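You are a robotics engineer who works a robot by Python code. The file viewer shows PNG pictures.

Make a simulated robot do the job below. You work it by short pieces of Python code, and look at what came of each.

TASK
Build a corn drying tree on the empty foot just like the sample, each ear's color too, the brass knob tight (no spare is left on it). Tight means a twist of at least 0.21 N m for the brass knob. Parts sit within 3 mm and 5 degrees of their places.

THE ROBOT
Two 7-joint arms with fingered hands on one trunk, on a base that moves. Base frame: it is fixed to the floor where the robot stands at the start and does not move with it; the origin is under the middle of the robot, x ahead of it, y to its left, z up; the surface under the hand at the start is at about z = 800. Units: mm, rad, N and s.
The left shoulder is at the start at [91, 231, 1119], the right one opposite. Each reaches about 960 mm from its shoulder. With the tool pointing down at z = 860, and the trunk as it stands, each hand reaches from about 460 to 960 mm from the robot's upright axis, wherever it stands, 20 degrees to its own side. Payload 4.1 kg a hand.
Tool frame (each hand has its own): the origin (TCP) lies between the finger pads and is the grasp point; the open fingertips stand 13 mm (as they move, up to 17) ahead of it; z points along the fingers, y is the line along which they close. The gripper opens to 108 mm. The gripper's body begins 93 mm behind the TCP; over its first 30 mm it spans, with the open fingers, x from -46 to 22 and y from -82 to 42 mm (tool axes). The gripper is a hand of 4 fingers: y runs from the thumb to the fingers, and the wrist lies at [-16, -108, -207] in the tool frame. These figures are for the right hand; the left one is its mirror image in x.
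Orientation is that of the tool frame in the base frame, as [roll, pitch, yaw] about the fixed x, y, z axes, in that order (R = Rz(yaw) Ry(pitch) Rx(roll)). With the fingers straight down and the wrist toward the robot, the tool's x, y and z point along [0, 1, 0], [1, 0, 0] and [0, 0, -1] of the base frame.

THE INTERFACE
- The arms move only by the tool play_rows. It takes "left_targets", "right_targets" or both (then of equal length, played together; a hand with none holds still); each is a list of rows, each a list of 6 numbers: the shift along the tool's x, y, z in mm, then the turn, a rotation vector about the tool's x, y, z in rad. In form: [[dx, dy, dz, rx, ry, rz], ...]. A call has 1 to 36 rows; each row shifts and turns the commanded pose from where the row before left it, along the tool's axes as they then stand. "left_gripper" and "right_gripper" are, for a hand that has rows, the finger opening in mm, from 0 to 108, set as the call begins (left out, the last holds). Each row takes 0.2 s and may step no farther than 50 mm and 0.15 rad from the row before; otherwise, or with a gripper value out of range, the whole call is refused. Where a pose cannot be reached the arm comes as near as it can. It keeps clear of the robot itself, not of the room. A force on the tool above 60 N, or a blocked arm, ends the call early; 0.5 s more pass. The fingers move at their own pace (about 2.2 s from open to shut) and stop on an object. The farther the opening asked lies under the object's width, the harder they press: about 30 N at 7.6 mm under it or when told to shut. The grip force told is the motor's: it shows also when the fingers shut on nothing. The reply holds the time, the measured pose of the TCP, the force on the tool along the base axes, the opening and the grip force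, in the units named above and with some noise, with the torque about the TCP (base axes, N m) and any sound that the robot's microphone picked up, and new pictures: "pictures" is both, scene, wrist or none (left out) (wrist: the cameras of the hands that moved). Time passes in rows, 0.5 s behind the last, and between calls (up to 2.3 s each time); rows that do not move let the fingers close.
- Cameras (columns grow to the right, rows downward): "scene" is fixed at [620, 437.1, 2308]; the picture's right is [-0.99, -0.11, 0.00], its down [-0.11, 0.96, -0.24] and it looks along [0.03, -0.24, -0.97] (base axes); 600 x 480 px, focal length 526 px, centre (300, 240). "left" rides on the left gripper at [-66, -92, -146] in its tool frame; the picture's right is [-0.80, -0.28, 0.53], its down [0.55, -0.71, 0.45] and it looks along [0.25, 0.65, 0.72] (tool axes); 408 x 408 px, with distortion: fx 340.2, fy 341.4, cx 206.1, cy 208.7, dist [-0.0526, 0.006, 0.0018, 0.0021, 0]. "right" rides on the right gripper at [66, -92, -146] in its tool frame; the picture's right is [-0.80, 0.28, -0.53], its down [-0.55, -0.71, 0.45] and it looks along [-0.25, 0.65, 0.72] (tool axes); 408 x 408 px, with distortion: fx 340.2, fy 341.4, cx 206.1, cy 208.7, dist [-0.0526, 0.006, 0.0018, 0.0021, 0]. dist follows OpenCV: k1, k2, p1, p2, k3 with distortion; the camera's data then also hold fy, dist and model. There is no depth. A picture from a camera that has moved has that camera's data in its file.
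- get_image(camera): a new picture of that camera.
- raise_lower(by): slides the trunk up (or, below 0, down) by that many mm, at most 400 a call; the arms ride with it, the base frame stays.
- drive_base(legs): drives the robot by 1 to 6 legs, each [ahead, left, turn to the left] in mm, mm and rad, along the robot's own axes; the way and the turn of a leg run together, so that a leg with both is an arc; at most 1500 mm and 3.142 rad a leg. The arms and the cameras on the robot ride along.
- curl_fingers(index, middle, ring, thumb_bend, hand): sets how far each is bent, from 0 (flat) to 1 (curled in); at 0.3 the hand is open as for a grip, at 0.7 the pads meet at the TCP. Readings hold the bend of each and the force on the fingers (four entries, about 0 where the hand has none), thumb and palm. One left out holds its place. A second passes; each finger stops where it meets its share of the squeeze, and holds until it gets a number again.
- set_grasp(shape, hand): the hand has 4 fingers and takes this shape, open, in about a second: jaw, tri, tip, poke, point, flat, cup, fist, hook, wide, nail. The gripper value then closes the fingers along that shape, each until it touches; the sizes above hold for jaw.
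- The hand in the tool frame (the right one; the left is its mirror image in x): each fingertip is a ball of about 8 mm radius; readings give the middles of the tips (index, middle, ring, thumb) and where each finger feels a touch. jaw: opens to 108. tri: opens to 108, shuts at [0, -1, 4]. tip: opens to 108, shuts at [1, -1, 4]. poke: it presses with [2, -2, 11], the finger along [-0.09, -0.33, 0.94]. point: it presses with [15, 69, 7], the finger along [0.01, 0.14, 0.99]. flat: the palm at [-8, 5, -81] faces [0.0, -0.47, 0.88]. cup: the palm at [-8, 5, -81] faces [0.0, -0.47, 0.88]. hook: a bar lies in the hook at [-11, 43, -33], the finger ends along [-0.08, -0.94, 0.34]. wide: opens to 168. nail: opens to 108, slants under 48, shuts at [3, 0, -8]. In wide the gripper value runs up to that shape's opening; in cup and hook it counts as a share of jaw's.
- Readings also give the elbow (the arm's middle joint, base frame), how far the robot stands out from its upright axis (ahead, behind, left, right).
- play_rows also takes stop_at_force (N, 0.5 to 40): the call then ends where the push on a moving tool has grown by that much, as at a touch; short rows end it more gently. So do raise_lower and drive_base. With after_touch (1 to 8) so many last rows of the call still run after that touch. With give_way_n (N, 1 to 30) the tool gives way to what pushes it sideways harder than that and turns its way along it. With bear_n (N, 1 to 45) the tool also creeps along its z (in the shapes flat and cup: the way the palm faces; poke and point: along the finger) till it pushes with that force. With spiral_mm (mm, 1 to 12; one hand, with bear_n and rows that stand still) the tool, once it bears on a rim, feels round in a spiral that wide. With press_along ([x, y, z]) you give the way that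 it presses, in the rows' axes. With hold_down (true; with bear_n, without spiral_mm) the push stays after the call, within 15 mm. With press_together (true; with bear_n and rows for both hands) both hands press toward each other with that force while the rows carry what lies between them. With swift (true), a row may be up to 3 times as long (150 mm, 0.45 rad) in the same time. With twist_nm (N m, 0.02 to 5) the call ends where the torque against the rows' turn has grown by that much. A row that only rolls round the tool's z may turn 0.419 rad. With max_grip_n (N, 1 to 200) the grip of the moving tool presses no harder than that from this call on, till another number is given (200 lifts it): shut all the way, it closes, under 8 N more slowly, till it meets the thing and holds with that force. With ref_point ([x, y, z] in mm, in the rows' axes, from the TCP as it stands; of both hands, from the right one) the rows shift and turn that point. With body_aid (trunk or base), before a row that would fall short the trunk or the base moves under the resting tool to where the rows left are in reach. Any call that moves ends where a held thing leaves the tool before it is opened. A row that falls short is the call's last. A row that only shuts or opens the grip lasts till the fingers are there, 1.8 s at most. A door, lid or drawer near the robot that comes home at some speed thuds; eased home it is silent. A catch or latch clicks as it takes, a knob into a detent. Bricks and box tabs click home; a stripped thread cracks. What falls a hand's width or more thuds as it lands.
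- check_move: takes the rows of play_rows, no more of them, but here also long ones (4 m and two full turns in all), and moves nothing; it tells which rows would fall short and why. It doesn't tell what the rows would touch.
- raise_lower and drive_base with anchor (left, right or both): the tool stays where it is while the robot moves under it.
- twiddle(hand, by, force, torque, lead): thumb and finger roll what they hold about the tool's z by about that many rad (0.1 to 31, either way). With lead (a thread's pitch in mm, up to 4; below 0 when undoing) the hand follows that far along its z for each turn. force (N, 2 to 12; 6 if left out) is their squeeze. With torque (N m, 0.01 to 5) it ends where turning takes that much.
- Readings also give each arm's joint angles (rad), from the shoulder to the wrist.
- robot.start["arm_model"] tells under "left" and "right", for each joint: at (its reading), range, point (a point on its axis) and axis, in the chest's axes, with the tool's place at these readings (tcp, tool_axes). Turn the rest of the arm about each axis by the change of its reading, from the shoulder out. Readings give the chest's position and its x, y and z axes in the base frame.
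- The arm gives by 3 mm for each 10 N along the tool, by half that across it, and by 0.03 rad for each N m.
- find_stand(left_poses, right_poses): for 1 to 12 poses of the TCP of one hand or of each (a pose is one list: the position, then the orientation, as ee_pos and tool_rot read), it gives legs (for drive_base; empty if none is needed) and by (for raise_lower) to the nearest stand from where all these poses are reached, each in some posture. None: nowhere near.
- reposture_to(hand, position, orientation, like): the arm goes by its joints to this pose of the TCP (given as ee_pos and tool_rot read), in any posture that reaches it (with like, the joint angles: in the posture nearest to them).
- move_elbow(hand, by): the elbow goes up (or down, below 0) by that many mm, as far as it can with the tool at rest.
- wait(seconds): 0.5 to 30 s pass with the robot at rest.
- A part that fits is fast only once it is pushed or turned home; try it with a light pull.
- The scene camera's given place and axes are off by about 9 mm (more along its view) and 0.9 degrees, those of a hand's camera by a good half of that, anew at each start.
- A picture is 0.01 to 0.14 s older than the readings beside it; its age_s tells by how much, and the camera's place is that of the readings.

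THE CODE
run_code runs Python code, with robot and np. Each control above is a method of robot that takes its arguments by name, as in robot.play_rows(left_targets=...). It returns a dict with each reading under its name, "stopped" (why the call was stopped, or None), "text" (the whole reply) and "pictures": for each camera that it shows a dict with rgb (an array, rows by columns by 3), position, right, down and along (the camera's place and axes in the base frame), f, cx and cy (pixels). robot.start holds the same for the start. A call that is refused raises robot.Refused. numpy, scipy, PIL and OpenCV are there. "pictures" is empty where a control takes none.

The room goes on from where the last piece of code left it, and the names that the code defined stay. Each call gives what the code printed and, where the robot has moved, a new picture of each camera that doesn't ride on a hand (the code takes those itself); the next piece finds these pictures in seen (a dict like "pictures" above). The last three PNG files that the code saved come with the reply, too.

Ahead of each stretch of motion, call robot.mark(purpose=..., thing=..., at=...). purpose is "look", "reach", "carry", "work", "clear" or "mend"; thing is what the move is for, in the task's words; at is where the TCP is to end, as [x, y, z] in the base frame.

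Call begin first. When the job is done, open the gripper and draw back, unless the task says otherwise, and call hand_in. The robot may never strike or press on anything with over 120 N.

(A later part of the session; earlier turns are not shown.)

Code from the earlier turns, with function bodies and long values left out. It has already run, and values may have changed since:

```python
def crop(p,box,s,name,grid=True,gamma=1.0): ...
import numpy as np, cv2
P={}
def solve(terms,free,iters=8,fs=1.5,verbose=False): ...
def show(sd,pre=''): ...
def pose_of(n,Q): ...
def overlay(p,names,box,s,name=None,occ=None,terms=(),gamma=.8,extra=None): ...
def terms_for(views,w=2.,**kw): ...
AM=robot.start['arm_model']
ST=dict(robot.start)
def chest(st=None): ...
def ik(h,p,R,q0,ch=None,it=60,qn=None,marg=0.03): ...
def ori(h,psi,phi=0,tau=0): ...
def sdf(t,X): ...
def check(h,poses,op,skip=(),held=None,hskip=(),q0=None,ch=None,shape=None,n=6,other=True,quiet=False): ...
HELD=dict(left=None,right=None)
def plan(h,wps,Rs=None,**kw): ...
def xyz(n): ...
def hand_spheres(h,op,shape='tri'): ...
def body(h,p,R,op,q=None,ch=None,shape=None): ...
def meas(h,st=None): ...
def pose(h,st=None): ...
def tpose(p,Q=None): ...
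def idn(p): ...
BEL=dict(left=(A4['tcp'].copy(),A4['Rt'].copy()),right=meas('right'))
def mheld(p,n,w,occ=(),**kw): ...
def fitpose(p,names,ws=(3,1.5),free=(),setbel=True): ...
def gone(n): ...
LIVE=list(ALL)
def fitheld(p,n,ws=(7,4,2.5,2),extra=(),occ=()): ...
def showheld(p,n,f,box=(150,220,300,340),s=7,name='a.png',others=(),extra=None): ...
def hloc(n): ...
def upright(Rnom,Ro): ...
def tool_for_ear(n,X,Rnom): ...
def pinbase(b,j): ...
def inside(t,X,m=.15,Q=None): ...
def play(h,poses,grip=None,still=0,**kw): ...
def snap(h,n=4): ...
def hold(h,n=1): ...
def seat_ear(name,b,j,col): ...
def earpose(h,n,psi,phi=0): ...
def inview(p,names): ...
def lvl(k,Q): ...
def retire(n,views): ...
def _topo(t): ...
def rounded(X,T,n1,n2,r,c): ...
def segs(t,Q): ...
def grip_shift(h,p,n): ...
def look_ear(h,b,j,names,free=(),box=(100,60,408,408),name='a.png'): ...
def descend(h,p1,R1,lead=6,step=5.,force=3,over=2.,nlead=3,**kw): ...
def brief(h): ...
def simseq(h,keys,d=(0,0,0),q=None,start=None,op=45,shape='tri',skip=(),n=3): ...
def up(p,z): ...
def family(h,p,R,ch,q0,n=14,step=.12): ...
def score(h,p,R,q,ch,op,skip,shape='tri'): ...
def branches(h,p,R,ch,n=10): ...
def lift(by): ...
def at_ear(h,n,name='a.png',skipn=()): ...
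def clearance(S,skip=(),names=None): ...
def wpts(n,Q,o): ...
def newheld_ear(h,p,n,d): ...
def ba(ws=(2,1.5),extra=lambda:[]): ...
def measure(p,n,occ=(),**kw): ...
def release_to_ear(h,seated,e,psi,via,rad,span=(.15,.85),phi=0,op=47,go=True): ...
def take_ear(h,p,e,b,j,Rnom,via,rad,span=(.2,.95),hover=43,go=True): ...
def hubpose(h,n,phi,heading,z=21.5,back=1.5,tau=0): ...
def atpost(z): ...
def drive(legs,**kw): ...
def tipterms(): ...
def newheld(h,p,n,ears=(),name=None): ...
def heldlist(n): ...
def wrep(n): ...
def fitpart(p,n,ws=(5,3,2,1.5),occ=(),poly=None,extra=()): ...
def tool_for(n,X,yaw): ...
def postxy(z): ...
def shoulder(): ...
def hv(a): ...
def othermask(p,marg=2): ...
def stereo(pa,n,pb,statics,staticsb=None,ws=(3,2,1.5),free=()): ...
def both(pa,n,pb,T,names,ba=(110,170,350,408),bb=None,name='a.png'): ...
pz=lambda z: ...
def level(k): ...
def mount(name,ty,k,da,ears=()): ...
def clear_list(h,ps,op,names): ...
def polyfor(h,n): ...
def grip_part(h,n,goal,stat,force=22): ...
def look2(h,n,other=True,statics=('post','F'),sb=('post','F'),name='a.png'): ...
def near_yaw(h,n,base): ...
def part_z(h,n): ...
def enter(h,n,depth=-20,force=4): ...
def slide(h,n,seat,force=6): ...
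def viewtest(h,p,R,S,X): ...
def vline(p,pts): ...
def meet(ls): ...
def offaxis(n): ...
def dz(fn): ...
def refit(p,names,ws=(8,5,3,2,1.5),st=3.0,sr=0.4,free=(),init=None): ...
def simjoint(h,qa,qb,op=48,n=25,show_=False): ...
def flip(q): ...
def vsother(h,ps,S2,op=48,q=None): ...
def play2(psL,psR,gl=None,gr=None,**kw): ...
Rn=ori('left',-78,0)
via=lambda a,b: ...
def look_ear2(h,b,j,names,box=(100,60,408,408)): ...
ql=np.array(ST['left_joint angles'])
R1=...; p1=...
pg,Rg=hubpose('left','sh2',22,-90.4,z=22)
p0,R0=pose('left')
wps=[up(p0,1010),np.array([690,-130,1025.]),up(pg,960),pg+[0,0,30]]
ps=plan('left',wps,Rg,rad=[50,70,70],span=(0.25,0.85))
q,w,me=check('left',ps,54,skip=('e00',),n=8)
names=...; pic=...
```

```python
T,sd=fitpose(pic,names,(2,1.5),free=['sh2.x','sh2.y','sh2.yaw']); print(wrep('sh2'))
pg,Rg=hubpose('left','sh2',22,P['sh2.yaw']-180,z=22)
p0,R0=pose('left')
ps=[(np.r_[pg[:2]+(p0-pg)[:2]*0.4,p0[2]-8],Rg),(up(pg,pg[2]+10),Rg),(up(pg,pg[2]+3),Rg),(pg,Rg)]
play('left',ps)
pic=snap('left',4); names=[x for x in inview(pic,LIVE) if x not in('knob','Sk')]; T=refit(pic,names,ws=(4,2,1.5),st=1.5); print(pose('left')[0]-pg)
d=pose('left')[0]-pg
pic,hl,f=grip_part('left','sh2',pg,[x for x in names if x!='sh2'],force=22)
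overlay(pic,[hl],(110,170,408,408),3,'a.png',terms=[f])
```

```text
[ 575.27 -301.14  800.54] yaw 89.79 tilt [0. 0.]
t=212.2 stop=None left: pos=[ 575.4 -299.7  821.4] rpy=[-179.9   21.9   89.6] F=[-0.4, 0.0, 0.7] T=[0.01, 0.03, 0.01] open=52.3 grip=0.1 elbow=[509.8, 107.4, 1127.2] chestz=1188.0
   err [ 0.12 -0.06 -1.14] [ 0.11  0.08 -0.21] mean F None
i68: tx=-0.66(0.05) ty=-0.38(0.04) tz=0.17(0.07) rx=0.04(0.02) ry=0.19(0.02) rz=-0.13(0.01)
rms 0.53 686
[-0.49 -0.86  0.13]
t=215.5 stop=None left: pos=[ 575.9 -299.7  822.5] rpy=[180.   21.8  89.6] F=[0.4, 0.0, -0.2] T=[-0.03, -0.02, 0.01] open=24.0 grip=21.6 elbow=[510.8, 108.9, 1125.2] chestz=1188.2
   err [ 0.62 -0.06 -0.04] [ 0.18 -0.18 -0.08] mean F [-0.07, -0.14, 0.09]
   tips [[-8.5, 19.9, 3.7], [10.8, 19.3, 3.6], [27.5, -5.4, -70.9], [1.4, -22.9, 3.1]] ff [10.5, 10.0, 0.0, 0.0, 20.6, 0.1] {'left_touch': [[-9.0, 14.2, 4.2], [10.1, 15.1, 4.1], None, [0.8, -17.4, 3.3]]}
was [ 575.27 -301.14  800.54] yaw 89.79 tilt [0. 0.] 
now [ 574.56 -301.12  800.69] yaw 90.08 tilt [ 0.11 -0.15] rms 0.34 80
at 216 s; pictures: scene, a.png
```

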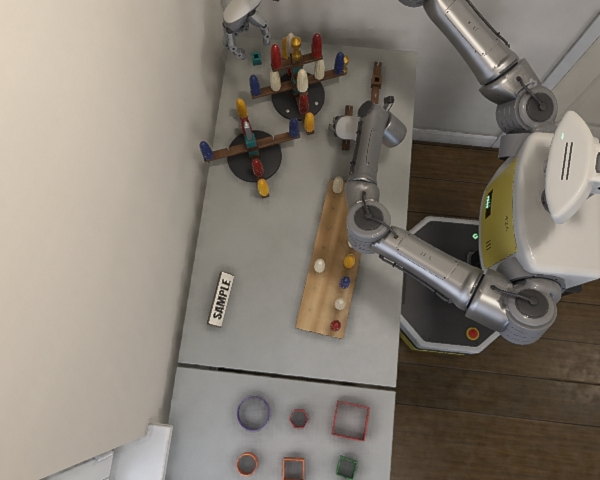

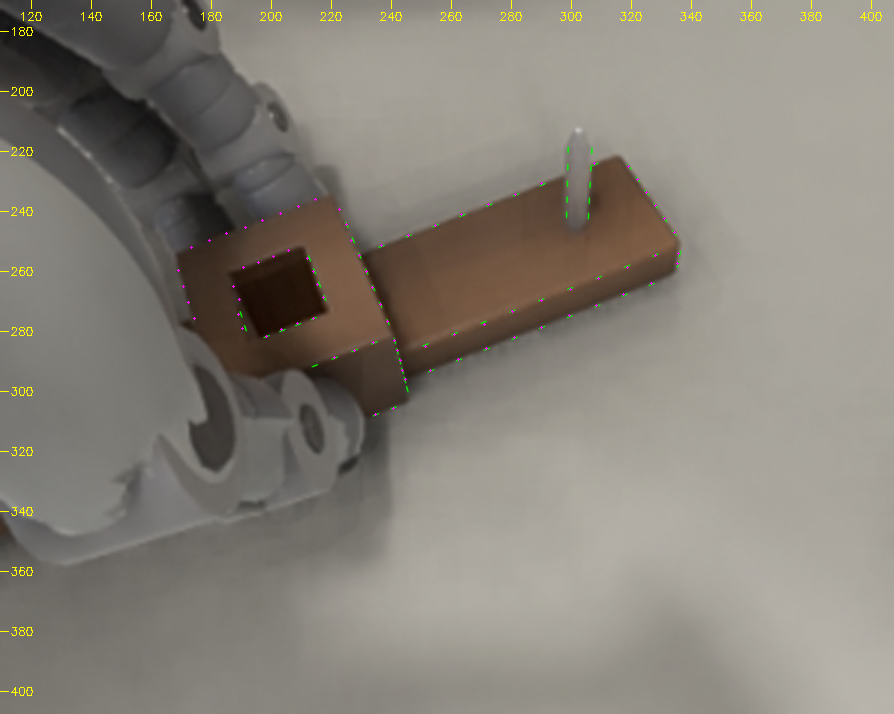

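```python
yaw=near_yaw('left',hl,111.4); 
p0,R0=pose('left')
t_,Ro=hloc(hl); print(yaw)
p1,R1=tool_for(hl,postxy(shoulder()+26),111.4)
wps=[up(p0,930),np.array([690,-170,1085.]),up(p1,p1[2]+22),p1]
ps=plan('left',wps,R1,rad=[70,80,25],span=(0.15,0.75))
q,w,me=check('left',ps[2:],30,held=heldlist(hl),n=8)
good=all(v[0]>(6 if 'post' in k else 14) for k,v in w if 'table' not in k) and me<1
if good:
    robot.mark(purpose='carry',thing='short bar',at=tool_for(hl,postxy(level(2)),111.4)[0].round().tolist())
    play('left',ps)
    pa,pb=look2('left',hl,statics=('post','F','P1','B1'),sb=('post','F','P1','B1','B0')); print(wrep(hl),'off',xyz(hl)-postxy(shoulder()))
```

```text
111.4
14 rows, ikerr 0.0, q_end [ 1.7  0.1 -1.2  0.7 -2.1  1.2 -1.6], elbow [ 539.  155. 1250.] | held/post:10@13, post:24@13fing, Se02:44@0fing, held/table:51@0, e13:55@4fing, held/Se20:55@5, table:57@0fing, held/e13:62@6
t=219.2 stop=None left: pos=[ 853.5 -175.  1065.5] rpy=[179.8  22.1 110.8] F=[0.4, 0.4, -0.5] T=[0.02, -0.01, 0.0] open=24.0 grip=22.0 elbow=[539.6, 161.6, 1260.8] chestz=1188.6
   err [ 0.85  1.86 -0.11] [ 0.09 -0.22 -0.13] mean F None
rms 0.48 [('l', 'hl', 82), ('l', 'post', 22), ('l', 'F', 14), ('l', 'P1', 44), ('l', 'B1', 39), ('r', 'hl', 67), ('r', 'post', 42), ('r', 'F', 27), ('r', 'P1', 53), ('r', 'B1', 52), ('r', 'B0', 34)]
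part from shoulder (post axes) [-0.55  0.71 26.19] yaw -0.28 tilt [ 0.13 -0.47] | in hand [np.float64(-0.1), np.float64(0.68), np.float64(0.12), np.float64(0.26), np.float64(-0.61), np.float64(0.13), np.float64(0.2)]
[ 851.65 -178.41 1044.06] yaw 111.12 tilt [ 0.13 -0.47] off [-0.77  0.46 26.19]
at 219 s; pictures: scene, a.png
```

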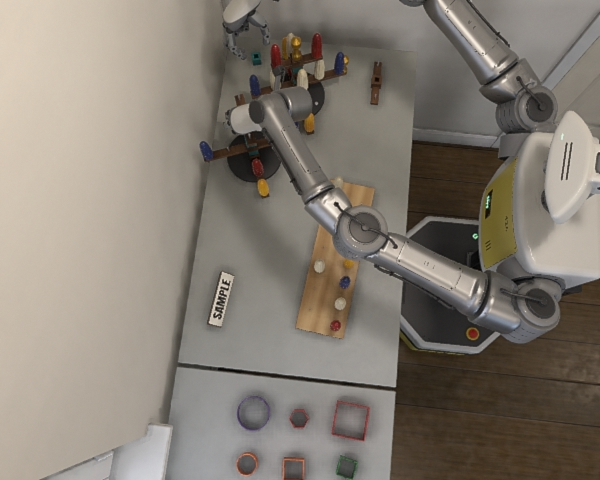

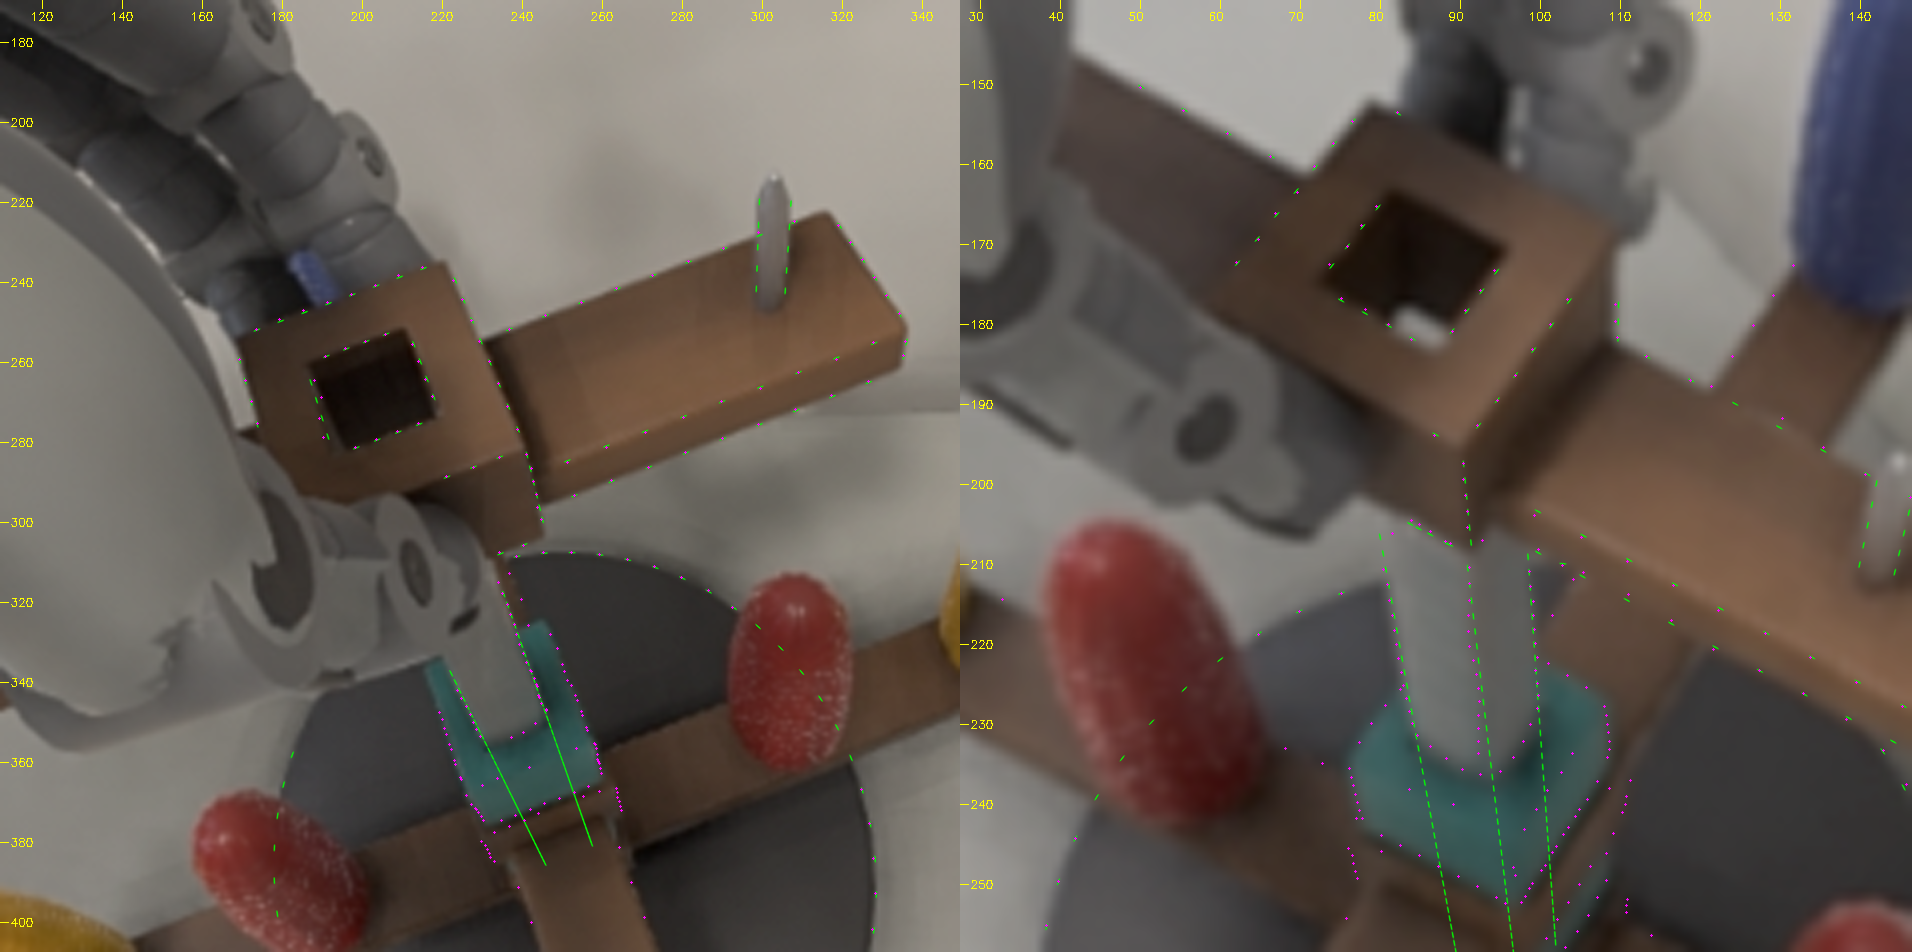

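```python
ok=enter('left',hl,force=4)
if ok: print(slide('left',hl,level(2)))
pa,pb=look2('left',hl,statics=('post','F','P1','B1'),sb=('post','F','P1','B1','B0')); print(wrep(hl),'off',xyz(hl)-postxy(level(2)))
```

```text
t=222.3 stop=None left: pos=[ 853.8 -175.  1019.8] rpy=[180.   22.4 110.6] F=[-1.0, 0.9, -0.1] T=[-0.02, 0.0, -0.02] open=24.1 grip=22.1 elbow=[538.6, 160.4, 1238.2] chestz=1188.6
   err [1.2  1.77 0.17] [ 0.09  0.12 -0.48] mean F None
   bottom from shoulder -20.0
t=226.1 stop=stopped in row 9 (left hand): the force on the tool changed  left: pos=[ 854.7 -176.5  954.8] rpy=[180.   22.4 110.6] F=[-3.8, 0.8, 1.5] T=[-0.01, 0.02, -0.04] open=24.8 grip=22.4 elbow=[540.3, 155.6, 1199.6] chestz=1187.3
   err [2.1  0.27 3.73] [ 0.09  0.12 -0.48] mean F None
   above seat -1.4
True
rms 0.53 [('l', 'hl', 64), ('l', 'post', 5), ('l', 'F', 9), ('l', 'P1', 8), ('l', 'B1', 23), ('r', 'hl', 53), ('r', 'post', 32), ('r', 'F', 30), ('r', 'P1', 9), ('r', 'B1', 32), ('r', 'B0', 32)]
part from shoulder (post axes) [  0.73  -0.44 -84.83] yaw -1.57 tilt [-0.6   0.19] | in hand [np.float64(-0.04), np.float64(1.66), np.float64(0.15), np.float64(-0.28), np.float64(-0.22), np.float64(-1.14), np.float64(0.2)]
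[ 853.27 -179.02  933.04] yaw 109.83 tilt [-0.6   0.19] off [ 0.84 -0.14 -1.26]
at 226 s; pictures: scene, a.png
```

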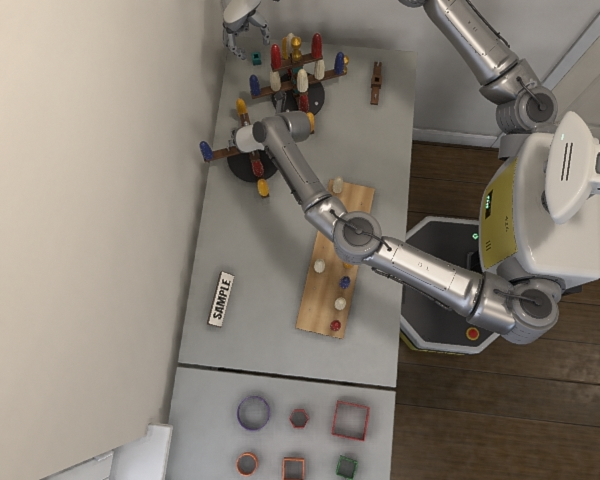

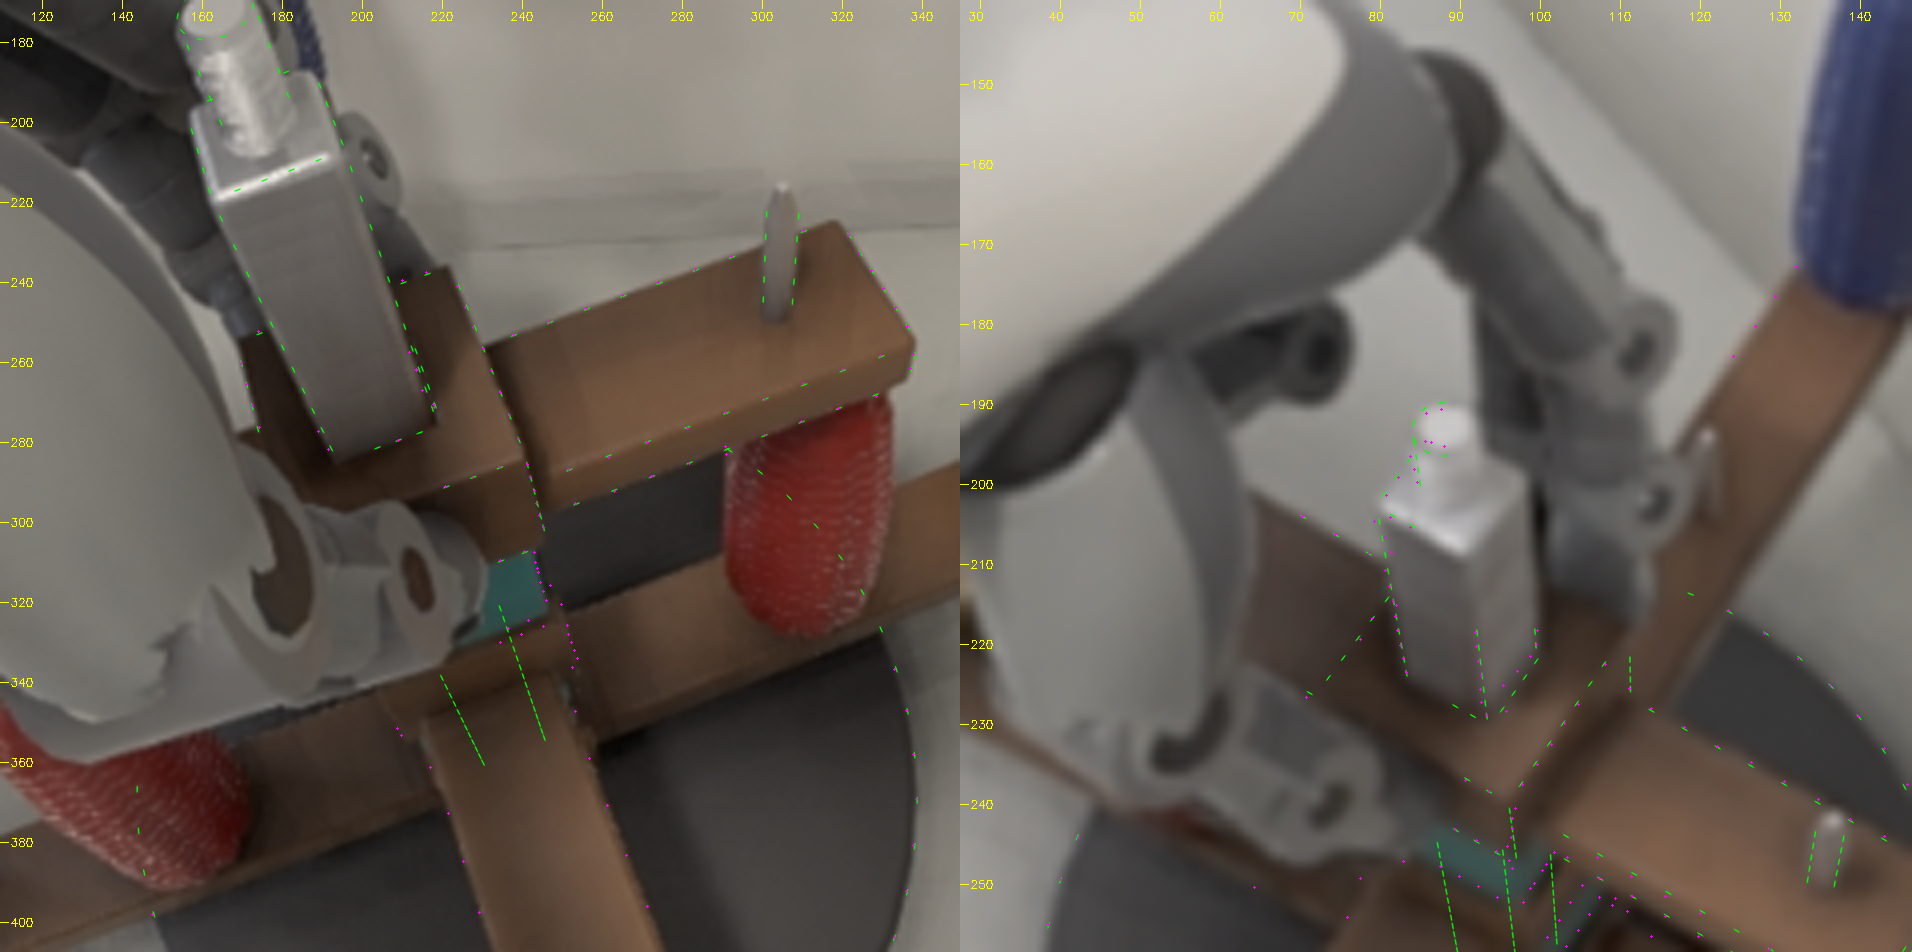

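```python
mount('B2','short',2,90); HELD['left']=None
print(wrep('spA'))
def trypose(h,p,R,d,q0,op=50,skip=(),n=3,name=''):
    c,Rc=chest(); ch=(c+np.array(d,float),Rc)
    q,e,a,pts=ik(h,p,R,np.array(q0,float),ch,it=250)
    S,nf=body(h,p,R,op,q,ch); cl=clearance(S,skip); rg=AM[h]['rg']; jm=min((q-rg[:,0]).min(),(rg[:,1]-q).min())
    nh=len(hand_spheres(h,op,ST[h+'_shape'])[0])
    print(name,d,'err %.1f marg %.2f'%(e+100*a,jm),q.round(1),pts[3].round(),[(k,round(v.min()),'f' if v.argmin()<nf else 'h' if v.argmin()<nh else 'a') for k,v in sorted(cl.items(),key=lambda x:x[1].min())[:n]])
    return q
for d in ((55,0,0),(70,0,0),(85,0,0),(70,-30,0),(70,0,-60),(85,0,-60)):
    for phi,tau in ((10,12),(10,18),(0,15)):
        pg,Rg=hubpose('right','spA',phi,104,z=22,tau=tau)
        trypose('right',pg,Rg,d,[1.3,1,-1.5,0.8,2.1,-1,-0.3],skip=('spA','table'),name='spA %d %d'%(phi,tau))
```

```text
[ 885.61 -508.16  800.54] yaw 14.27 tilt [0. 0.]
spA 10 12 (55, 0, 0) err 11.9 marg 0.19 [ 1.1  0.8 -0.7  0.2  1.6 -1.2 -0.7] [ 561. -372. 1128.] [('Se31', -14, 'a'), ('table', 2, 'f'), ('Se21', 14, 'a')]
spA 10 18 (55, 0, 0) err 32.0 marg 0.17 [ 1.2  0.7 -0.8  0.2  1.6 -1.3 -0.7] [ 570. -359. 1132.] [('Se31', -27, 'a'), ('table', -2, 'f'), ('Sk', 3, 'a')]
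spA 0 15 (55, 0, 0) err 0.0 marg 0.70 [ 1.2  1.  -1.6  0.7  2.  -0.9 -0.4] [ 531. -427. 1164.] [('table', 2, 'f'), ('Se31', 7, 'a'), ('Se21', 14, 'a')]
spA 10 12 (70, 0, 0) err 0.0 marg 0.49 [ 1.2  1.  -1.4  0.5  2.2 -1.  -0.6] [ 547. -421. 1145.] [('table', 2, 'f'), ('Se31', 22, 'a'), ('Se21', 31, 'h')]
spA 10 18 (70, 0, 0) err 16.5 marg 0.17 [ 1.2  0.8 -0.8  0.2  1.6 -1.3 -0.7] [ 582. -363. 1131.] [('Se31', -30, 'a'), ('table', -2, 'f'), ('Sk', 5, 'a')]
spA 0 15 (70, 0, 0) err 0.0 marg 0.85 [ 1.2  1.1 -1.6  0.9  2.  -0.8 -0.3] [ 529. -448. 1177.] [('table', 2, 'f'), ('Se21', 14, 'a'), ('Se31', 19, 'a')]
spA 10 12 (85, 0, 0) err 0.0 marg 0.70 [ 1.2  1.1 -1.4  0.7  2.2 -0.9 -0.5] [ 537. -453. 1160.] [('table', 2, 'f'), ('Se21', 31, 'h'), ('Se31', 41, 'a')]
spA 10 18 (85, 0, 0) err 0.0 marg 0.35 [ 1.2  0.9 -1.4  0.4  2.1 -1.2 -0.6] [ 579. -397. 1140.] [('Se31', -5, 'a'), ('table', -2, 'f'), ('Sk', 27, 'a')]
spA 0 15 (85, 0, 0) err 0.0 marg 0.90 [ 1.2  1.1 -1.6  1.   2.  -0.8 -0.2] [ 529. -463. 1189.] [('table', 2, 'f'), ('Se21', 16, 'a'), ('Se31', 26, 'a')]
spA 10 12 (70, -30, 0) err 0.0 marg 0.73 [ 1.2  1.  -1.5  0.8  2.1 -0.9 -0.4] [ 529. -475. 1163.] [('table', 2, 'f'), ('Se21', 31, 'h'), ('Se03', 42, 'f')]
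spA 10 18 (70, -30, 0) err 0.1 marg 0.49 [ 1.2  0.9 -1.4  0.5  2.1 -1.1 -0.5] [ 562. -432. 1148.] [('table', -2, 'f'), ('Se31', 20, 'a'), ('Se21', 34, 'a')]
spA 0 15 (70, -30, 0) err 0.0 marg 0.89 [ 1.3  1.1 -1.7  1.   1.9 -0.8 -0.2] [ 526. -482. 1190.] [('table', 2, 'f'), ('Se21', 14, 'a'), ('Se31', 32, 'a')]
spA 10 12 (70, 0, -60) err 0.0 marg 0.69 [ 1.2  1.1 -1.4  0.7  2.1 -1.  -0.5] [ 529. -449. 1129.] [('table', 2, 'f'), ('Se21', 31, 'h'), ('Se31', 34, 'a')]
spA 10 18 (70, 0, -60) err 1.1 marg 0.27 [ 1.2  0.8 -0.8  0.3  1.6 -1.3 -0.6] [ 576. -382. 1098.] [('Se31', -27, 'a'), ('table', -2, 'f'), ('Se21', 5, 'a')]
spA 0 15 (70, 0, -60) err 0.0 marg 0.89 [ 1.3  1.1 -1.6  1.   2.  -0.9 -0.2] [ 518. -460. 1155.] [('table', 2, 'f'), ('Se21', 9, 'a'), ('Se31', 18, 'a')]
spA 10 12 (85, 0, -60) err 0.0 marg 0.71 [ 1.2  1.2 -1.5  0.9  2.1 -1.  -0.4] [ 524. -469. 1139.] [('table', 2, 'f'), ('Se21', 31, 'h'), ('Se03', 42, 'f')]
spA 10 18 (85, 0, -60) err 0.0 marg 0.64 [ 1.3  1.  -1.5  0.7  2.1 -1.1 -0.5] [ 554. -437. 1129.] [('table', -2, 'f'), ('Se31', 20, 'a'), ('Se21', 30, 'a')]
spA 0 15 (85, 0, -60) err 0.0 marg 0.91 [ 1.3  1.2 -1.7  1.1  1.9 -0.8 -0.2] [ 518. -473. 1165.] [('table', 2, 'f'), ('Se21', 11, 'a'), ('Se31', 24, 'a')]
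at 226 s; pictures: none, as the robot has not moved
```

```python
for d in ((85,-15,0),(100,-15,0),(100,-15,-40)):
    for psi,phi,tau in ((104,10,12),(104,14,8),(104,18,5),(104,22,0),(104,14,4),(110,14,5),(98,16,5)):
        pg,Rg=hubpose('right','spA',phi,psi,z=23,tau=tau)
        trypose('right',pg,Rg,d,[1.3,1,-1.5,0.8,2.1,-1,-0.3],op=48,skip=('spA',),n=5,name='%d %d %d'%(psi,phi,tau))
print(ST['stands out'])
```

```text
104 10 12 (85, -15, 0) err 0.0 marg 0.71 [ 1.2  1.1 -1.5  0.9  2.1 -0.9 -0.4] [ 531. -475. 1167.] [('table', 3, 'f'), ('Se21', 31, 'h'), ('Se03', 42, 'f'), ('wally', 43, 'a'), ('Sb0', 43, 'f')]
104 14 8 (85, -15, 0) err 0.0 marg 0.63 [ 1.1  1.1 -1.4  0.8  2.2 -0.9 -0.5] [ 524. -480. 1158.] [('table', 4, 'f'), ('wally', 25, 'a'), ('Se21', 34, 'h'), ('Se03', 41, 'f'), ('Sb0', 41, 'f')]
104 18 5 (85, -15, 0) err 0.1 marg 0.56 [ 1.1  1.1 -1.3  0.7  2.3 -0.9 -0.6] [ 523. -480. 1148.] [('table', 5, 'f'), ('wally', 10, 'a'), ('Sb0', 40, 'f'), ('Se03', 40, 'f'), ('Se21', 41, 'h')]
104 22 0 (85, -15, 0) err 0.0 marg 0.48 [ 1.   1.1 -1.2  0.7  2.4 -0.9 -0.6] [ 514. -486. 1137.] [('wally', -4, 'a'), ('table', 8, 'f'), ('Sb0', 37, 'f'), ('Se03', 38, 'f'), ('Se21', 48, 'h')]
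104 14 4 (85, -15, 0) err 0.1 marg 0.61 [ 1.1  1.2 -1.4  0.9  2.3 -0.8 -0.5] [ 508. -495. 1161.] [('table', 7, 'f'), ('wally', 23, 'a'), ('Se21', 28, 'h'), ('Se03', 39, 'f'), ('Sb0', 39, 'f')]
110 14 5 (85, -15, 0) err 0.1 marg 0.60 [ 1.1  1.1 -1.3  0.7  2.3 -1.  -0.7] [ 526. -477. 1150.] [('table', 6, 'f'), ('wally', 16, 'a'), ('Se21', 37, 'h'), ('Sb0', 41, 'f'), ('Se03', 42, 'f')]
98 16 5 (85, -15, 0) err 0.0 marg 0.62 [ 1.1  1.2 -1.4  0.9  2.2 -0.8 -0.4] [ 504. -499. 1165.] [('table', 6, 'f'), ('wally', 25, 'a'), ('Se21', 28, 'h'), ('Se03', 37, 'f'), ('Sb0', 38, 'f')]
104 10 12 (100, -15, 0) err 0.0 marg 0.72 [ 1.2  1.2 -1.5  1.   2.1 -0.8 -0.4] [ 530. -490. 1177.] [('table', 3, 'f'), ('Se21', 31, 'h'), ('Se03', 42, 'f'), ('wally', 42, 'a'), ('Sb0', 43, 'f')]
104 14 8 (100, -15, 0) err 0.0 marg 0.63 [ 1.1  1.2 -1.4  0.9  2.2 -0.8 -0.5] [ 522. -496. 1168.] [('table', 4, 'f'), ('wally', 25, 'a'), ('Se21', 34, 'h'), ('Se03', 41, 'f'), ('Sb0', 41, 'f')]
104 18 5 (100, -15, 0) err 0.1 marg 0.55 [ 1.1  1.2 -1.3  0.9  2.3 -0.9 -0.5] [ 519. -497. 1157.] [('table', 5, 'f'), ('wally', 10, 'a'), ('Sb0', 40, 'f'), ('Se03', 40, 'f'), ('Se21', 41, 'h')]
104 22 0 (100, -15, 0) err 0.0 marg 0.46 [ 1.   1.2 -1.2  0.8  2.4 -0.9 -0.6] [ 509. -504. 1146.] [('wally', -5, 'a'), ('table', 8, 'f'), ('Sb0', 37, 'f'), ('Se03', 38, 'f'), ('Se21', 48, 'h')]
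104 14 4 (100, -15, 0) err 0.1 marg 0.61 [ 1.1  1.2 -1.4  1.   2.3 -0.8 -0.5] [ 507. -508. 1170.] [('table', 7, 'f'), ('wally', 23, 'a'), ('Se21', 28, 'h'), ('Se03', 39, 'f'), ('Sb0', 39, 'f')]
110 14 5 (100, -15, 0) err 0.1 marg 0.59 [ 1.1  1.2 -1.3  0.9  2.3 -0.9 -0.6] [ 523. -495. 1159.] [('table', 6, 'f'), ('wally', 16, 'a'), ('Se21', 37, 'h'), ('Sb0', 41, 'f'), ('Se03', 42, 'f')]
98 16 5 (100, -15, 0) err 0.1 marg 0.62 [ 1.1  1.2 -1.4  1.   2.2 -0.7 -0.3] [ 504. -511. 1174.] [('table', 6, 'f'), ('wally', 25, 'a'), ('Se21', 28, 'h'), ('Se03', 37, 'f'), ('Sb0', 38, 'f')]
104 10 12 (100, -15, -40) err 0.0 marg 0.73 [ 1.2  1.2 -1.5  1.   2.1 -0.9 -0.3] [ 522. -498. 1163.] [('table', 3, 'f'), ('Se21', 31, 'h'), ('Se03', 42, 'f'), ('wally', 42, 'a'), ('Sb0', 43, 'f')]
104 14 8 (100, -15, -40) err 0.0 marg 0.64 [ 1.2  1.2 -1.4  1.   2.2 -0.9 -0.4] [ 514. -505. 1154.] [('table', 4, 'f'), ('wally', 25, 'a'), ('Se21', 34, 'h'), ('Se03', 41, 'f'), ('Sb0', 41, 'f')]
104 18 5 (100, -15, -40) err 0.0 marg 0.56 [ 1.1  1.2 -1.4  1.   2.3 -0.9 -0.5] [ 510. -507. 1143.] [('table', 5, 'f'), ('wally', 10, 'a'), ('Sb0', 40, 'f'), ('Se03', 40, 'f'), ('Se21', 41, 'h')]
104 22 0 (100, -15, -40) err 0.1 marg 0.46 [ 1.1  1.2 -1.3  0.9  2.4 -0.9 -0.6] [ 500. -514. 1133.] [('wally', -5, 'a'), ('table', 8, 'f'), ('Sb0', 37, 'f'), ('Se03', 38, 'f'), ('Se21', 48, 'h')]
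104 14 4 (100, -15, -40) err 0.1 marg 0.62 [ 1.1  1.3 -1.4  1.1  2.2 -0.8 -0.4] [ 499. -516. 1155.] [('table', 7, 'f'), ('wally', 23, 'a'), ('Se21', 28, 'h'), ('Se03', 39, 'f'), ('Sb0', 39, 'f')]
110 14 5 (100, -15, -40) err 0.0 marg 0.59 [ 1.1  1.2 -1.4  1.   2.3 -0.9 -0.6] [ 514. -504. 1145.] [('table', 6, 'f'), ('wally', 16, 'a'), ('Se21', 37, 'h'), ('Sb0', 41, 'f'), ('Se03', 42, 'f')]
98 16 5 (100, -15, -40) err 0.1 marg 0.63 [ 1.2  1.3 -1.5  1.1  2.2 -0.7 -0.3] [ 496. -518. 1160.] [('table', 6, 'f'), ('wally', 24, 'a'), ('Se21', 28, 'h'), ('Se03', 37, 'f'), ('Sb0', 38, 'f')]
[828.0, 289.0, 316.0, 538.0]
at 226 s; pictures: none, as the robot has not moved
```

```python
def q_of(h): return [1.6,1,-1.6,1.3,1.4,-1.1,1.0] if h=='right' else [1.6,0.6,-1.6,1.3,-2,1.1,-1.5]
def marg(h,p,R,d,q0=None):
    c,Rc=chest(); ch=(c+np.array(d,float),Rc); best=None
    for j7 in ((1.0,2.3,-0.5) if h=='right' else (-1.5,0,-2.5)):
        q0=np.array(q_of(h)); q0[6]=j7
        q,e,a,pts=ik(h,p,R,q0,ch,it=120); rg=AM[h]['rg']; m=np.minimum(q-rg[:,0],rg[:,1]-q)
        v=(-(e+100*a) if e+100*a>1 else m.min(),int(m.argmin())+1)
        if best is None or v[0]>best[0]: best=v
        if v[0]>0.25: break
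    return '%5.2f/%d'%best
DS=[(10,-15,0),(30,-15,0),(30,-15,80),(50,-15,80),(90,-15,0),(90,-15,100),(90,-15,180)]
print(' '*14,DS)
def row(name,h,p,R): print('%-14s'%name,'   '.join(marg(h,p,R,d) for d in DS))
for e in ('f0','f4','n2','n1'): row('R '+e,'right',*earpose('right',e,83))
for e in ('f4','n5','n6','n2','n1'): row('L '+e,'left',*earpose('left',e,-97))
row('R sh1','right',*hubpose('right','sh1',0,89.4))
row('R knob','right',xyz('knob')+[0,0,68],ori('right',60))
def ep(h,X,psi,dz=0): R=ori(h,psi); return X+[0,0,66+dz],R
F_=postxy(0)
b3=lambda s: postxy(level(3)+12)+s*58*hv(21.4)
for psi in (21,45): row('R W0 %d'%psi,'right',*ep('right',pinbase('B1',0),psi,40))
for psi in (-125,-159): row('L W0 %d'%psi,'left',*ep('left',pinbase('B1',0),psi,40))
row('R W1 30','right',*ep('right',pinbase('B1',1),30,40)); row('L W1 -150','left',*ep('left',pinbase('B1',1),-150,40))
row('R W3 95','right',*ep('right',pinbase('B2',1),95,60)); row('L W2 -75','left',*ep('left',pinbase('B2',0),-75,60))
for psi in (21,45): row('R Rfar %d'%psi,'right',*ep('right',b3(1),psi,50))
row('L Rnear -150','left',*ep('left',b3(-1),-150,50)); row('R Rnear 30','right',*ep('right',b3(-1),30,50))
for psi in (21,111): row('R post %d'%psi,'right',postxy(1100),ori('right',psi))
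```

```text
[(10, -15, 0), (30, -15, 0), (30, -15, 80), (50, -15, 80), (90, -15, 0), (90, -15, 100), (90, -15, 180)]
R f0            0.04/4   -6.68/4    0.12/4    0.07/4    0.05/6    0.06/4    0.26/4
R f4            0.43/6    0.39/6    0.42/6    0.38/6    0.27/6    0.30/6    0.38/6
R n2            0.11/4    0.03/6    0.20/4    0.13/6   -18.63/4    0.05/7    0.24/6
R n1           -13.16/4   -27.26/4    0.08/4    0.05/6   -64.28/4    0.03/4    0.20/6
L f4            0.34/4    0.28/4    0.30/5    0.27/5    0.10/4    0.18/5    0.04/5
L n5            0.09/4    0.03/4    0.12/4    0.06/4   -159.72/4    0.03/4    0.03/5
L n6            0.15/4    0.09/4    0.15/5    0.10/5   -57.20/4    0.03/5    0.05/5
L n2            0.21/4    0.16/4    0.26/4    0.22/4    0.04/4    0.18/4    0.20/5
L n1            0.31/4    0.27/4    0.36/4    0.32/4    0.18/4    0.29/4    0.33/5
R sh1           0.36/4    0.35/4    0.52/4    0.50/4    0.30/3    0.40/7    0.42/7
R knob          0.33/4    0.29/4    0.44/4    0.40/4    0.19/4    0.38/4    0.57/4
R W0 21         0.40/6    0.37/6    0.45/6    0.42/6    0.31/6    0.39/6    0.47/6
R W0 45         0.61/6    0.59/6    0.66/6    0.63/6    0.51/6    0.59/6    0.66/6
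L W0 -125      -68.03/7   -44.40/7   -44.25/7   -22.80/7    0.20/7    0.20/7    0.12/7
L W0 -159      -449.93/7   -452.00/7   -480.96/7   -463.41/7   -381.18/7    0.03/5   -10.32/3
R W1 30         0.36/6    0.34/6    0.40/6    0.38/6    0.29/6    0.35/6    0.40/7
L W1 -150      -165.32/7   -143.97/7   -162.87/7    0.04/3   -4.98/7    0.04/3    0.03/3
R W3 95         0.86/4    0.77/4    0.76/4    0.68/4    0.54/4    0.54/4    0.60/4
L W2 -75        0.55/2    0.58/2    0.55/2    0.57/2    0.55/6    0.60/2    0.53/2
R Rfar 21       0.28/6    0.26/6    0.32/6    0.30/6    0.26/6    0.28/6    0.34/6
R Rfar 45       0.49/6    0.47/6    0.54/6    0.51/6    0.41/6    0.48/6    0.54/6
L Rnear -150   -180.29/7   -82.98/7   -135.99/7   -112.58/7   -67.03/7   -44.85/7    0.05/3
R Rnear 30      0.27/6    0.25/6    0.32/6    0.30/6    0.27/6    0.28/6    0.33/6
R post 21       0.31/6    0.29/6    0.30/6    0.28/6    0.25/6    0.26/6    0.32/6
R post 111      0.82/4    0.73/4    0.70/4    0.62/4    0.50/4    0.48/4    0.52/4
at 226 s; pictures: none, as the robot has not moved
```

```python
p0,R0=pose('left')
WL=np.array([775,35,1020.]); RWL=ori('left',-106,28)
wps=[p0+[0,0,75]+6*hv(111.4),np.array([815,-70,1045.]),WL]
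psL=plan('left',wps,RWL,rad=[40,60],span=(0.35,1))
q,w,me=check('left',psL,48,skip=(),n=8); clear_list('left',psL,48,['post','B2'])
trypose('left',WL,RWL,(90,-15,0),q,name='WL')
qW=trypose('right',*pose('right'),(90,-15,0),ST['right_joint angles'],name='W')
pg,Rg=hubpose('right','spA',13,102,z=23,tau=7)
simseq('right',[('over',[np.array([900,-500,1160.]),up(pg,1000)+[6,0,0],pg+[0,0,32]],[Rg,Rg,Rg]),('down',[pg],Rg)],d=(90,-15,0),q=qW,start=pose('right'),op=48,skip=('spA',),n=7)
```

```text
12 rows, ikerr 0.1, q_end [ 1.4  0.8 -1.2  1.5 -1.7  0.8 -2.3], elbow [ 521.  456. 1195.] | B2:5@0fing, post:11@0hand, P1:20@0fing, B1:40@0fing, e00:53@0fing, e12:57@0fing, e01:65@0fing, P0:72@0fing
    post [10, 14, 14, 25, 51, 77, 99, 121, 143, 163, 177, 183]
    B2 [5, 9, 30, 52, 57, 68, 78, 90, 106, 123, 134, 139]
WL (90, -15, 0) err 0.0 marg 0.70 [ 1.4  1.  -1.2  1.8 -1.8  0.8 -2. ] [ 584.  487. 1215.] [('wallx', 159, 'f'), ('post', 183, 'f'), ('table', 203, 'f')]
W (90, -15, 0) err 0.1 marg 0.72 [ 1.8  1.4 -1.6  1.5  2.1 -1.2  0.2] [ 468. -491. 1361.] [('wallx', 93, 'h'), ('wally', 102, 'a'), ('table', 348, 'f')]
  over      err  0.1 margin 0.58 q [ 1.2  1.2 -1.6  1.   2.3 -0.8 -0.4] elbow [ 512. -498. 1199.] ymin -505 | wally:30arm, Se21:30hand, wallx:37fing, table:37fing, Se03:40fing, Sb0:50fing, Sb2:62hand
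  down      err  0.0 margin 0.56 q [ 1.2  1.2 -1.5  0.9  2.3 -0.8 -0.5] elbow [ 519. -491. 1178.] ymin -497 | table:5fing, Se21:27hand, wally:31arm, Se03:39fing, Sb0:40fing, Sb2:44hand, wallx:48fing
at 226 s; pictures: none, as the robot has not moved
```

```python
robot.mark(purpose='clear',thing='short bar',at=WL.tolist())
play('left',[],grip=46,still=1)
play('left',psL)
pg,Rg=hubpose('right','spA',13,102,z=23,tau=7)
robot.mark(purpose='reach',thing='spacer',at=pg.round().tolist())
r=drive([[90,-15,0]],anchor='both')
print(ST['right_joint angles'],ST['left_joint angles'],ST['chest position'])
```

```text
t=227.9 stop=None left: pos=[ 855.1 -176.7  954.4] rpy=[-180.    22.5  110.9] F=[0.0, -0.2, -0.1] T=[-0.02, -0.02, 0.03] open=46.8 grip=0.0 elbow=[538.1, 154.4, 1198.9] chestz=1188.1
   err [ 0.89 -0.14 -0.38] [0.05 0.06 0.05] mean F [-0.76, -0.06, 0.96]
t=231.2 stop=None left: pos=[ 775.1   35.2 1016.9] rpy=[179.6  28.1  74.3] F=[0.2, 1.1, 0.6] T=[0.0, 0.0, -0.02] open=47.0 grip=0.0 elbow=[522.6, 458.8, 1199.5] chestz=1188.2
   err [ 0.1  0.2 -3.1] [-0.23 -0.33  0.52] mean F None
t=233.9 stop=None left: pos=[ 778.    34.8 1016.5] rpy=[179.6  28.2  74.4] F=[0.1, 0.3, 0.4] T=[0.02, 0.0, 0.05] open=47.0 grip=0.1 elbow=[588.6, 483.0, 1209.3] chestz=1186.0
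t=233.9 stop=None right: pos=[ 838.6 -317.4 1170.9] rpy=[-167.9  -14.8  111.6] F=[-0.3, 0.7, 0.5] T=[0.01, -0.01, 0.02] open=48.0 grip=0.2 elbow=[467.0, -490.9, 1358.2] chestz=1186.0
[178.1, 33.1, 0.003] [737.0, 289.0, 516.0, 607.0] None
[1.833, 1.393, -1.578, 1.557, 2.138, -1.183, 0.171] [1.361, 0.951, -1.199, 1.82, -1.857, 0.824, -1.984] [183.8, 35.2, 1186.0]
at 234 s; pictures: scene
```

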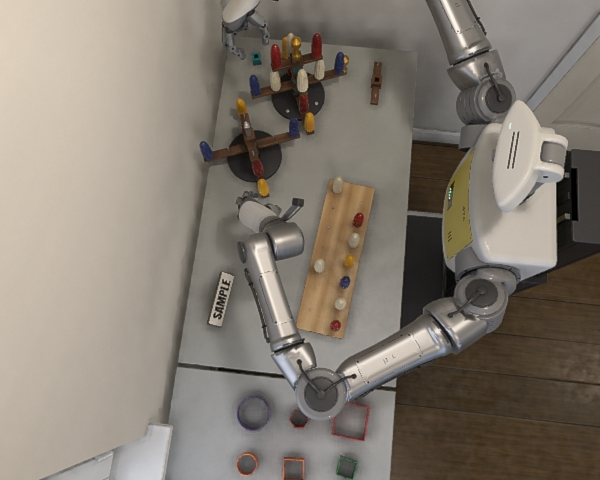

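```python
pr=snap('right',6); nr=[x for x in inview(pr,LIVE) if x not in('knob','Sk')]; print(nr)
T=refit(pr,nr); print(pose('right')[0]-meas('right')[0]); overlay(pr,nr,(0,0,408,408),2,'a.png',terms=T)
pl=snap('left',6); nl=[x for x in inview(pl,LIVE) if x not in('knob','Sk')]; print(nl)
T=refit(pl,nl); print(pose('left')[0]-meas('left')[0]); overlay(pl,nl,(0,0,408,408),2,'b.png',terms=T)
print([k for k in P if k.startswith(('F.','B2','B1','B0','P0','P1','post'))])
```

```text
['spA', 'F', 'post', 'SF', 'Sb0', 'Ss0', 'Se00', 'Se01', 'Se02', 'Se03', 'Sb1', 'Ss1', 'Se10', 'Se12', 'Sb2', 'Ss2', 'Se20', 'Se21', 'Sb3', 'Se30', 'B0', 'e02', 'e03', 'P0', 'B1', 'e12', 'e13', 'P1', 'e01', 'e00', 'B2']
i74: tx=-1.86(0.10) ty=-0.75(0.14) tz=-1.40(0.15) rx=0.00(0.03) ry=-0.24(0.02) rz=0.04(0.01)
rms 0.53 898
[-2.29 -0.75 -1.69]
['spA', 'F', 'post', 'Se10', 'Se12', 'f0', 'B0', 'e02', 'e03', 'P0', 'B1', 'e12', 'e13', 'P1', 'e01', 'e00', 'B2']
i75: tx=-0.54(0.13) ty=-0.08(0.11) tz=-0.23(0.20) rx=0.06(0.04) ry=0.19(0.03) rz=-0.16(0.02)
rms 0.53 673
[-0.68 -0.6  -0.29]
['post.w', 'post.h', 'post.sr', 'post.sh', 'F.x', 'F.y', 'F.yaw', 'F.z', 'B0.x', 'B0.y', 'B0.yaw', 'P0.x', 'P0.y', 'P0.yaw', 'B1.x', 'B1.y', 'B1.yaw', 'P1.x', 'P1.y', 'P1.yaw', 'B2.x', 'B2.y', 'B2.yaw']
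at 234 s; pictures: a.png, b.png
```

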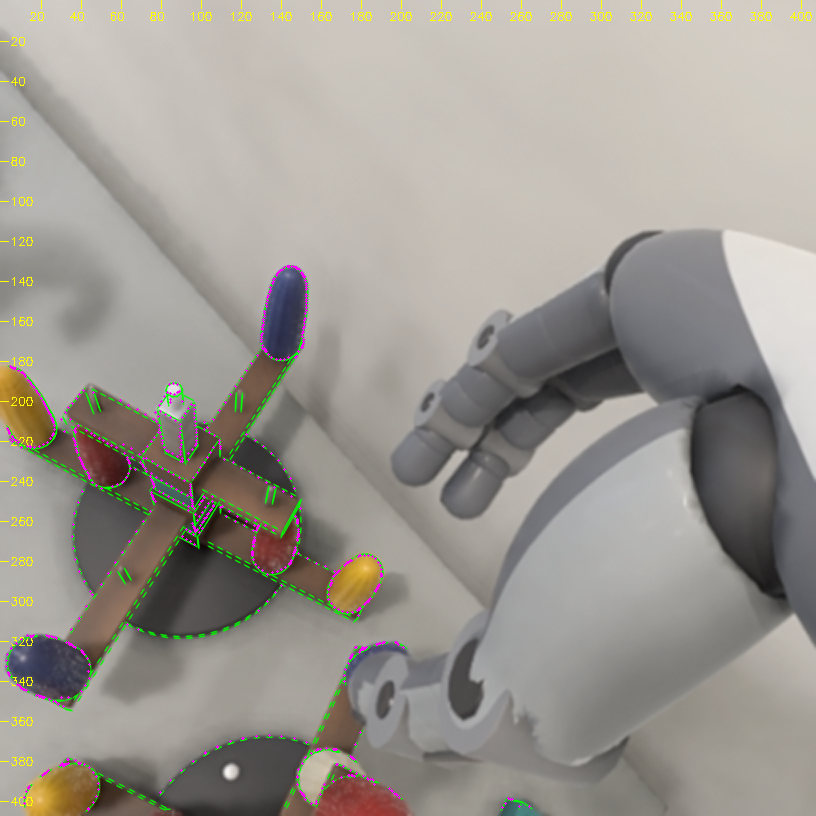

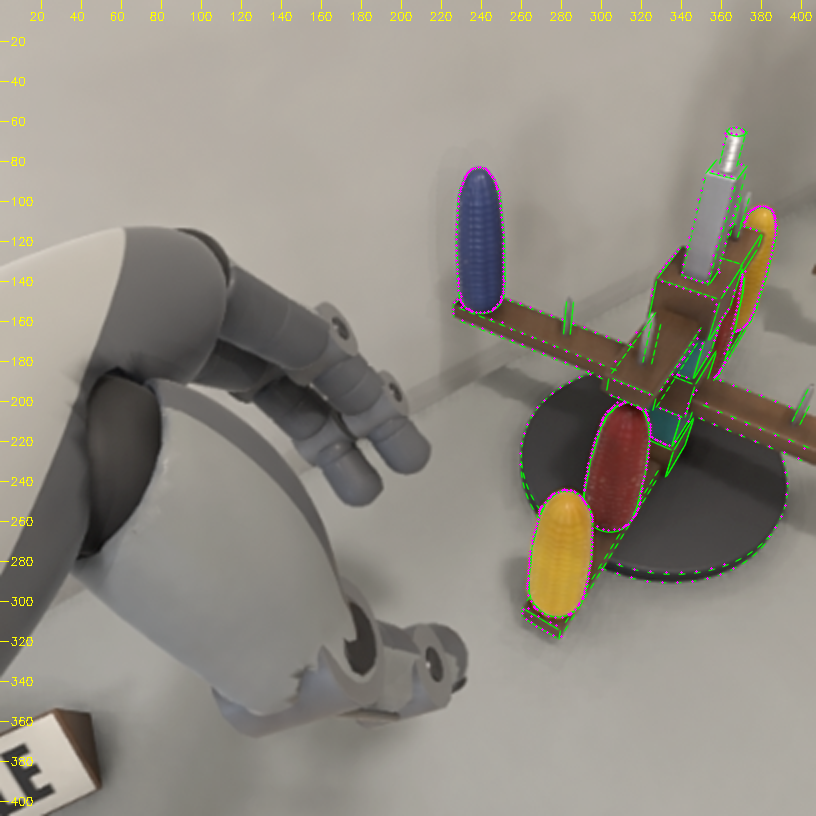

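```python
fr=['B2.x','B2.y','B2.yaw','B1.yaw','B0.yaw','P1.yaw','F.x','F.y']
for w_ in (2,1.5):
    T=terms_for([(pr,nr),(pl,nl)],w_); sd=solve(T,idn(pr)+idn(pl)+fr,iters=5)
show({k:v for k,v in sd.items() if k in fr}); BEL['right']=tpose(pr); BEL['left']=tpose(pl)
pg,Rg=hubpose('right','spA',13,102,z=23,tau=7)
wps=[np.array([886,-502,1160.]),up(pg,930)]
ps=plan('right',wps,Rg,rad=70,span=(0,0.5))
q,w,me=check('right',ps,48,n=8)
if w[0][1][0]>22 and me<1:
    play('right',ps)
    pic=snap('right',6); names=[x for x in inview(pic,LIVE) if x not in('knob','Sk')]; print(names)
    T=refit(pic,names); overlay(pic,names,(0,0,408,408),2,'a.png',terms=T); print(pose('right')[0]-meas('right')[0],pose('right')[0]-pg,ST['right_joint angles'])
    pl=snap('left',4); crop(pl,(0,0,408,408),2,'b.png',grid=False)
```

```text
B2: x=0.18(0.08) y=0.17(0.11) yaw=-1.82(0.10)
B1: yaw=-0.30(0.04)
B0: yaw=-0.00(0.04)
P1: yaw=-0.67(0.57)
F: x=852.48(0.12) y=-179.50(0.08)
14 rows, ikerr 0.0, q_end [ 1.3  1.3 -1.6  1.1  2.2 -0.9 -0.3], elbow [ 498. -506. 1241.] | wally:30@13arm, wallx:47@7fing, Se03:52@13fing, Se30:65@2fing, Se21:68@13hand, Sk:86@13hand, Sb0:88@13fing, Se01:92@13fing
t=237.9 stop=None right: pos=[ 886.6 -508.3  931.3] rpy=[-172.9  -13.2  102.2] F=[1.1, 0.2, 0.0] T=[-0.01, 0.02, 0.01] open=48.0 grip=0.1 elbow=[498.6, -508.1, 1245.7] chestz=1190.7
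   err [0.68 1.32 1.3 ] [0.15 0.17 0.19] mean F None
['spA', 'Se01', 'Se03', 'Se12', 'e03']
i76: tx=0.09(0.71) ty=-0.25(0.55) tz=-1.06(1.15) rx=0.22(0.29) ry=0.12(0.28) rz=0.55(0.33)
rms 0.43 49
[-0.11 -0.91 -1.91] [  0.57   0.41 105.85] [1.335, 1.299, -1.578, 1.098, 2.246, -0.852, -0.316]
at 238 s; pictures: scene, a.png, b.png
```

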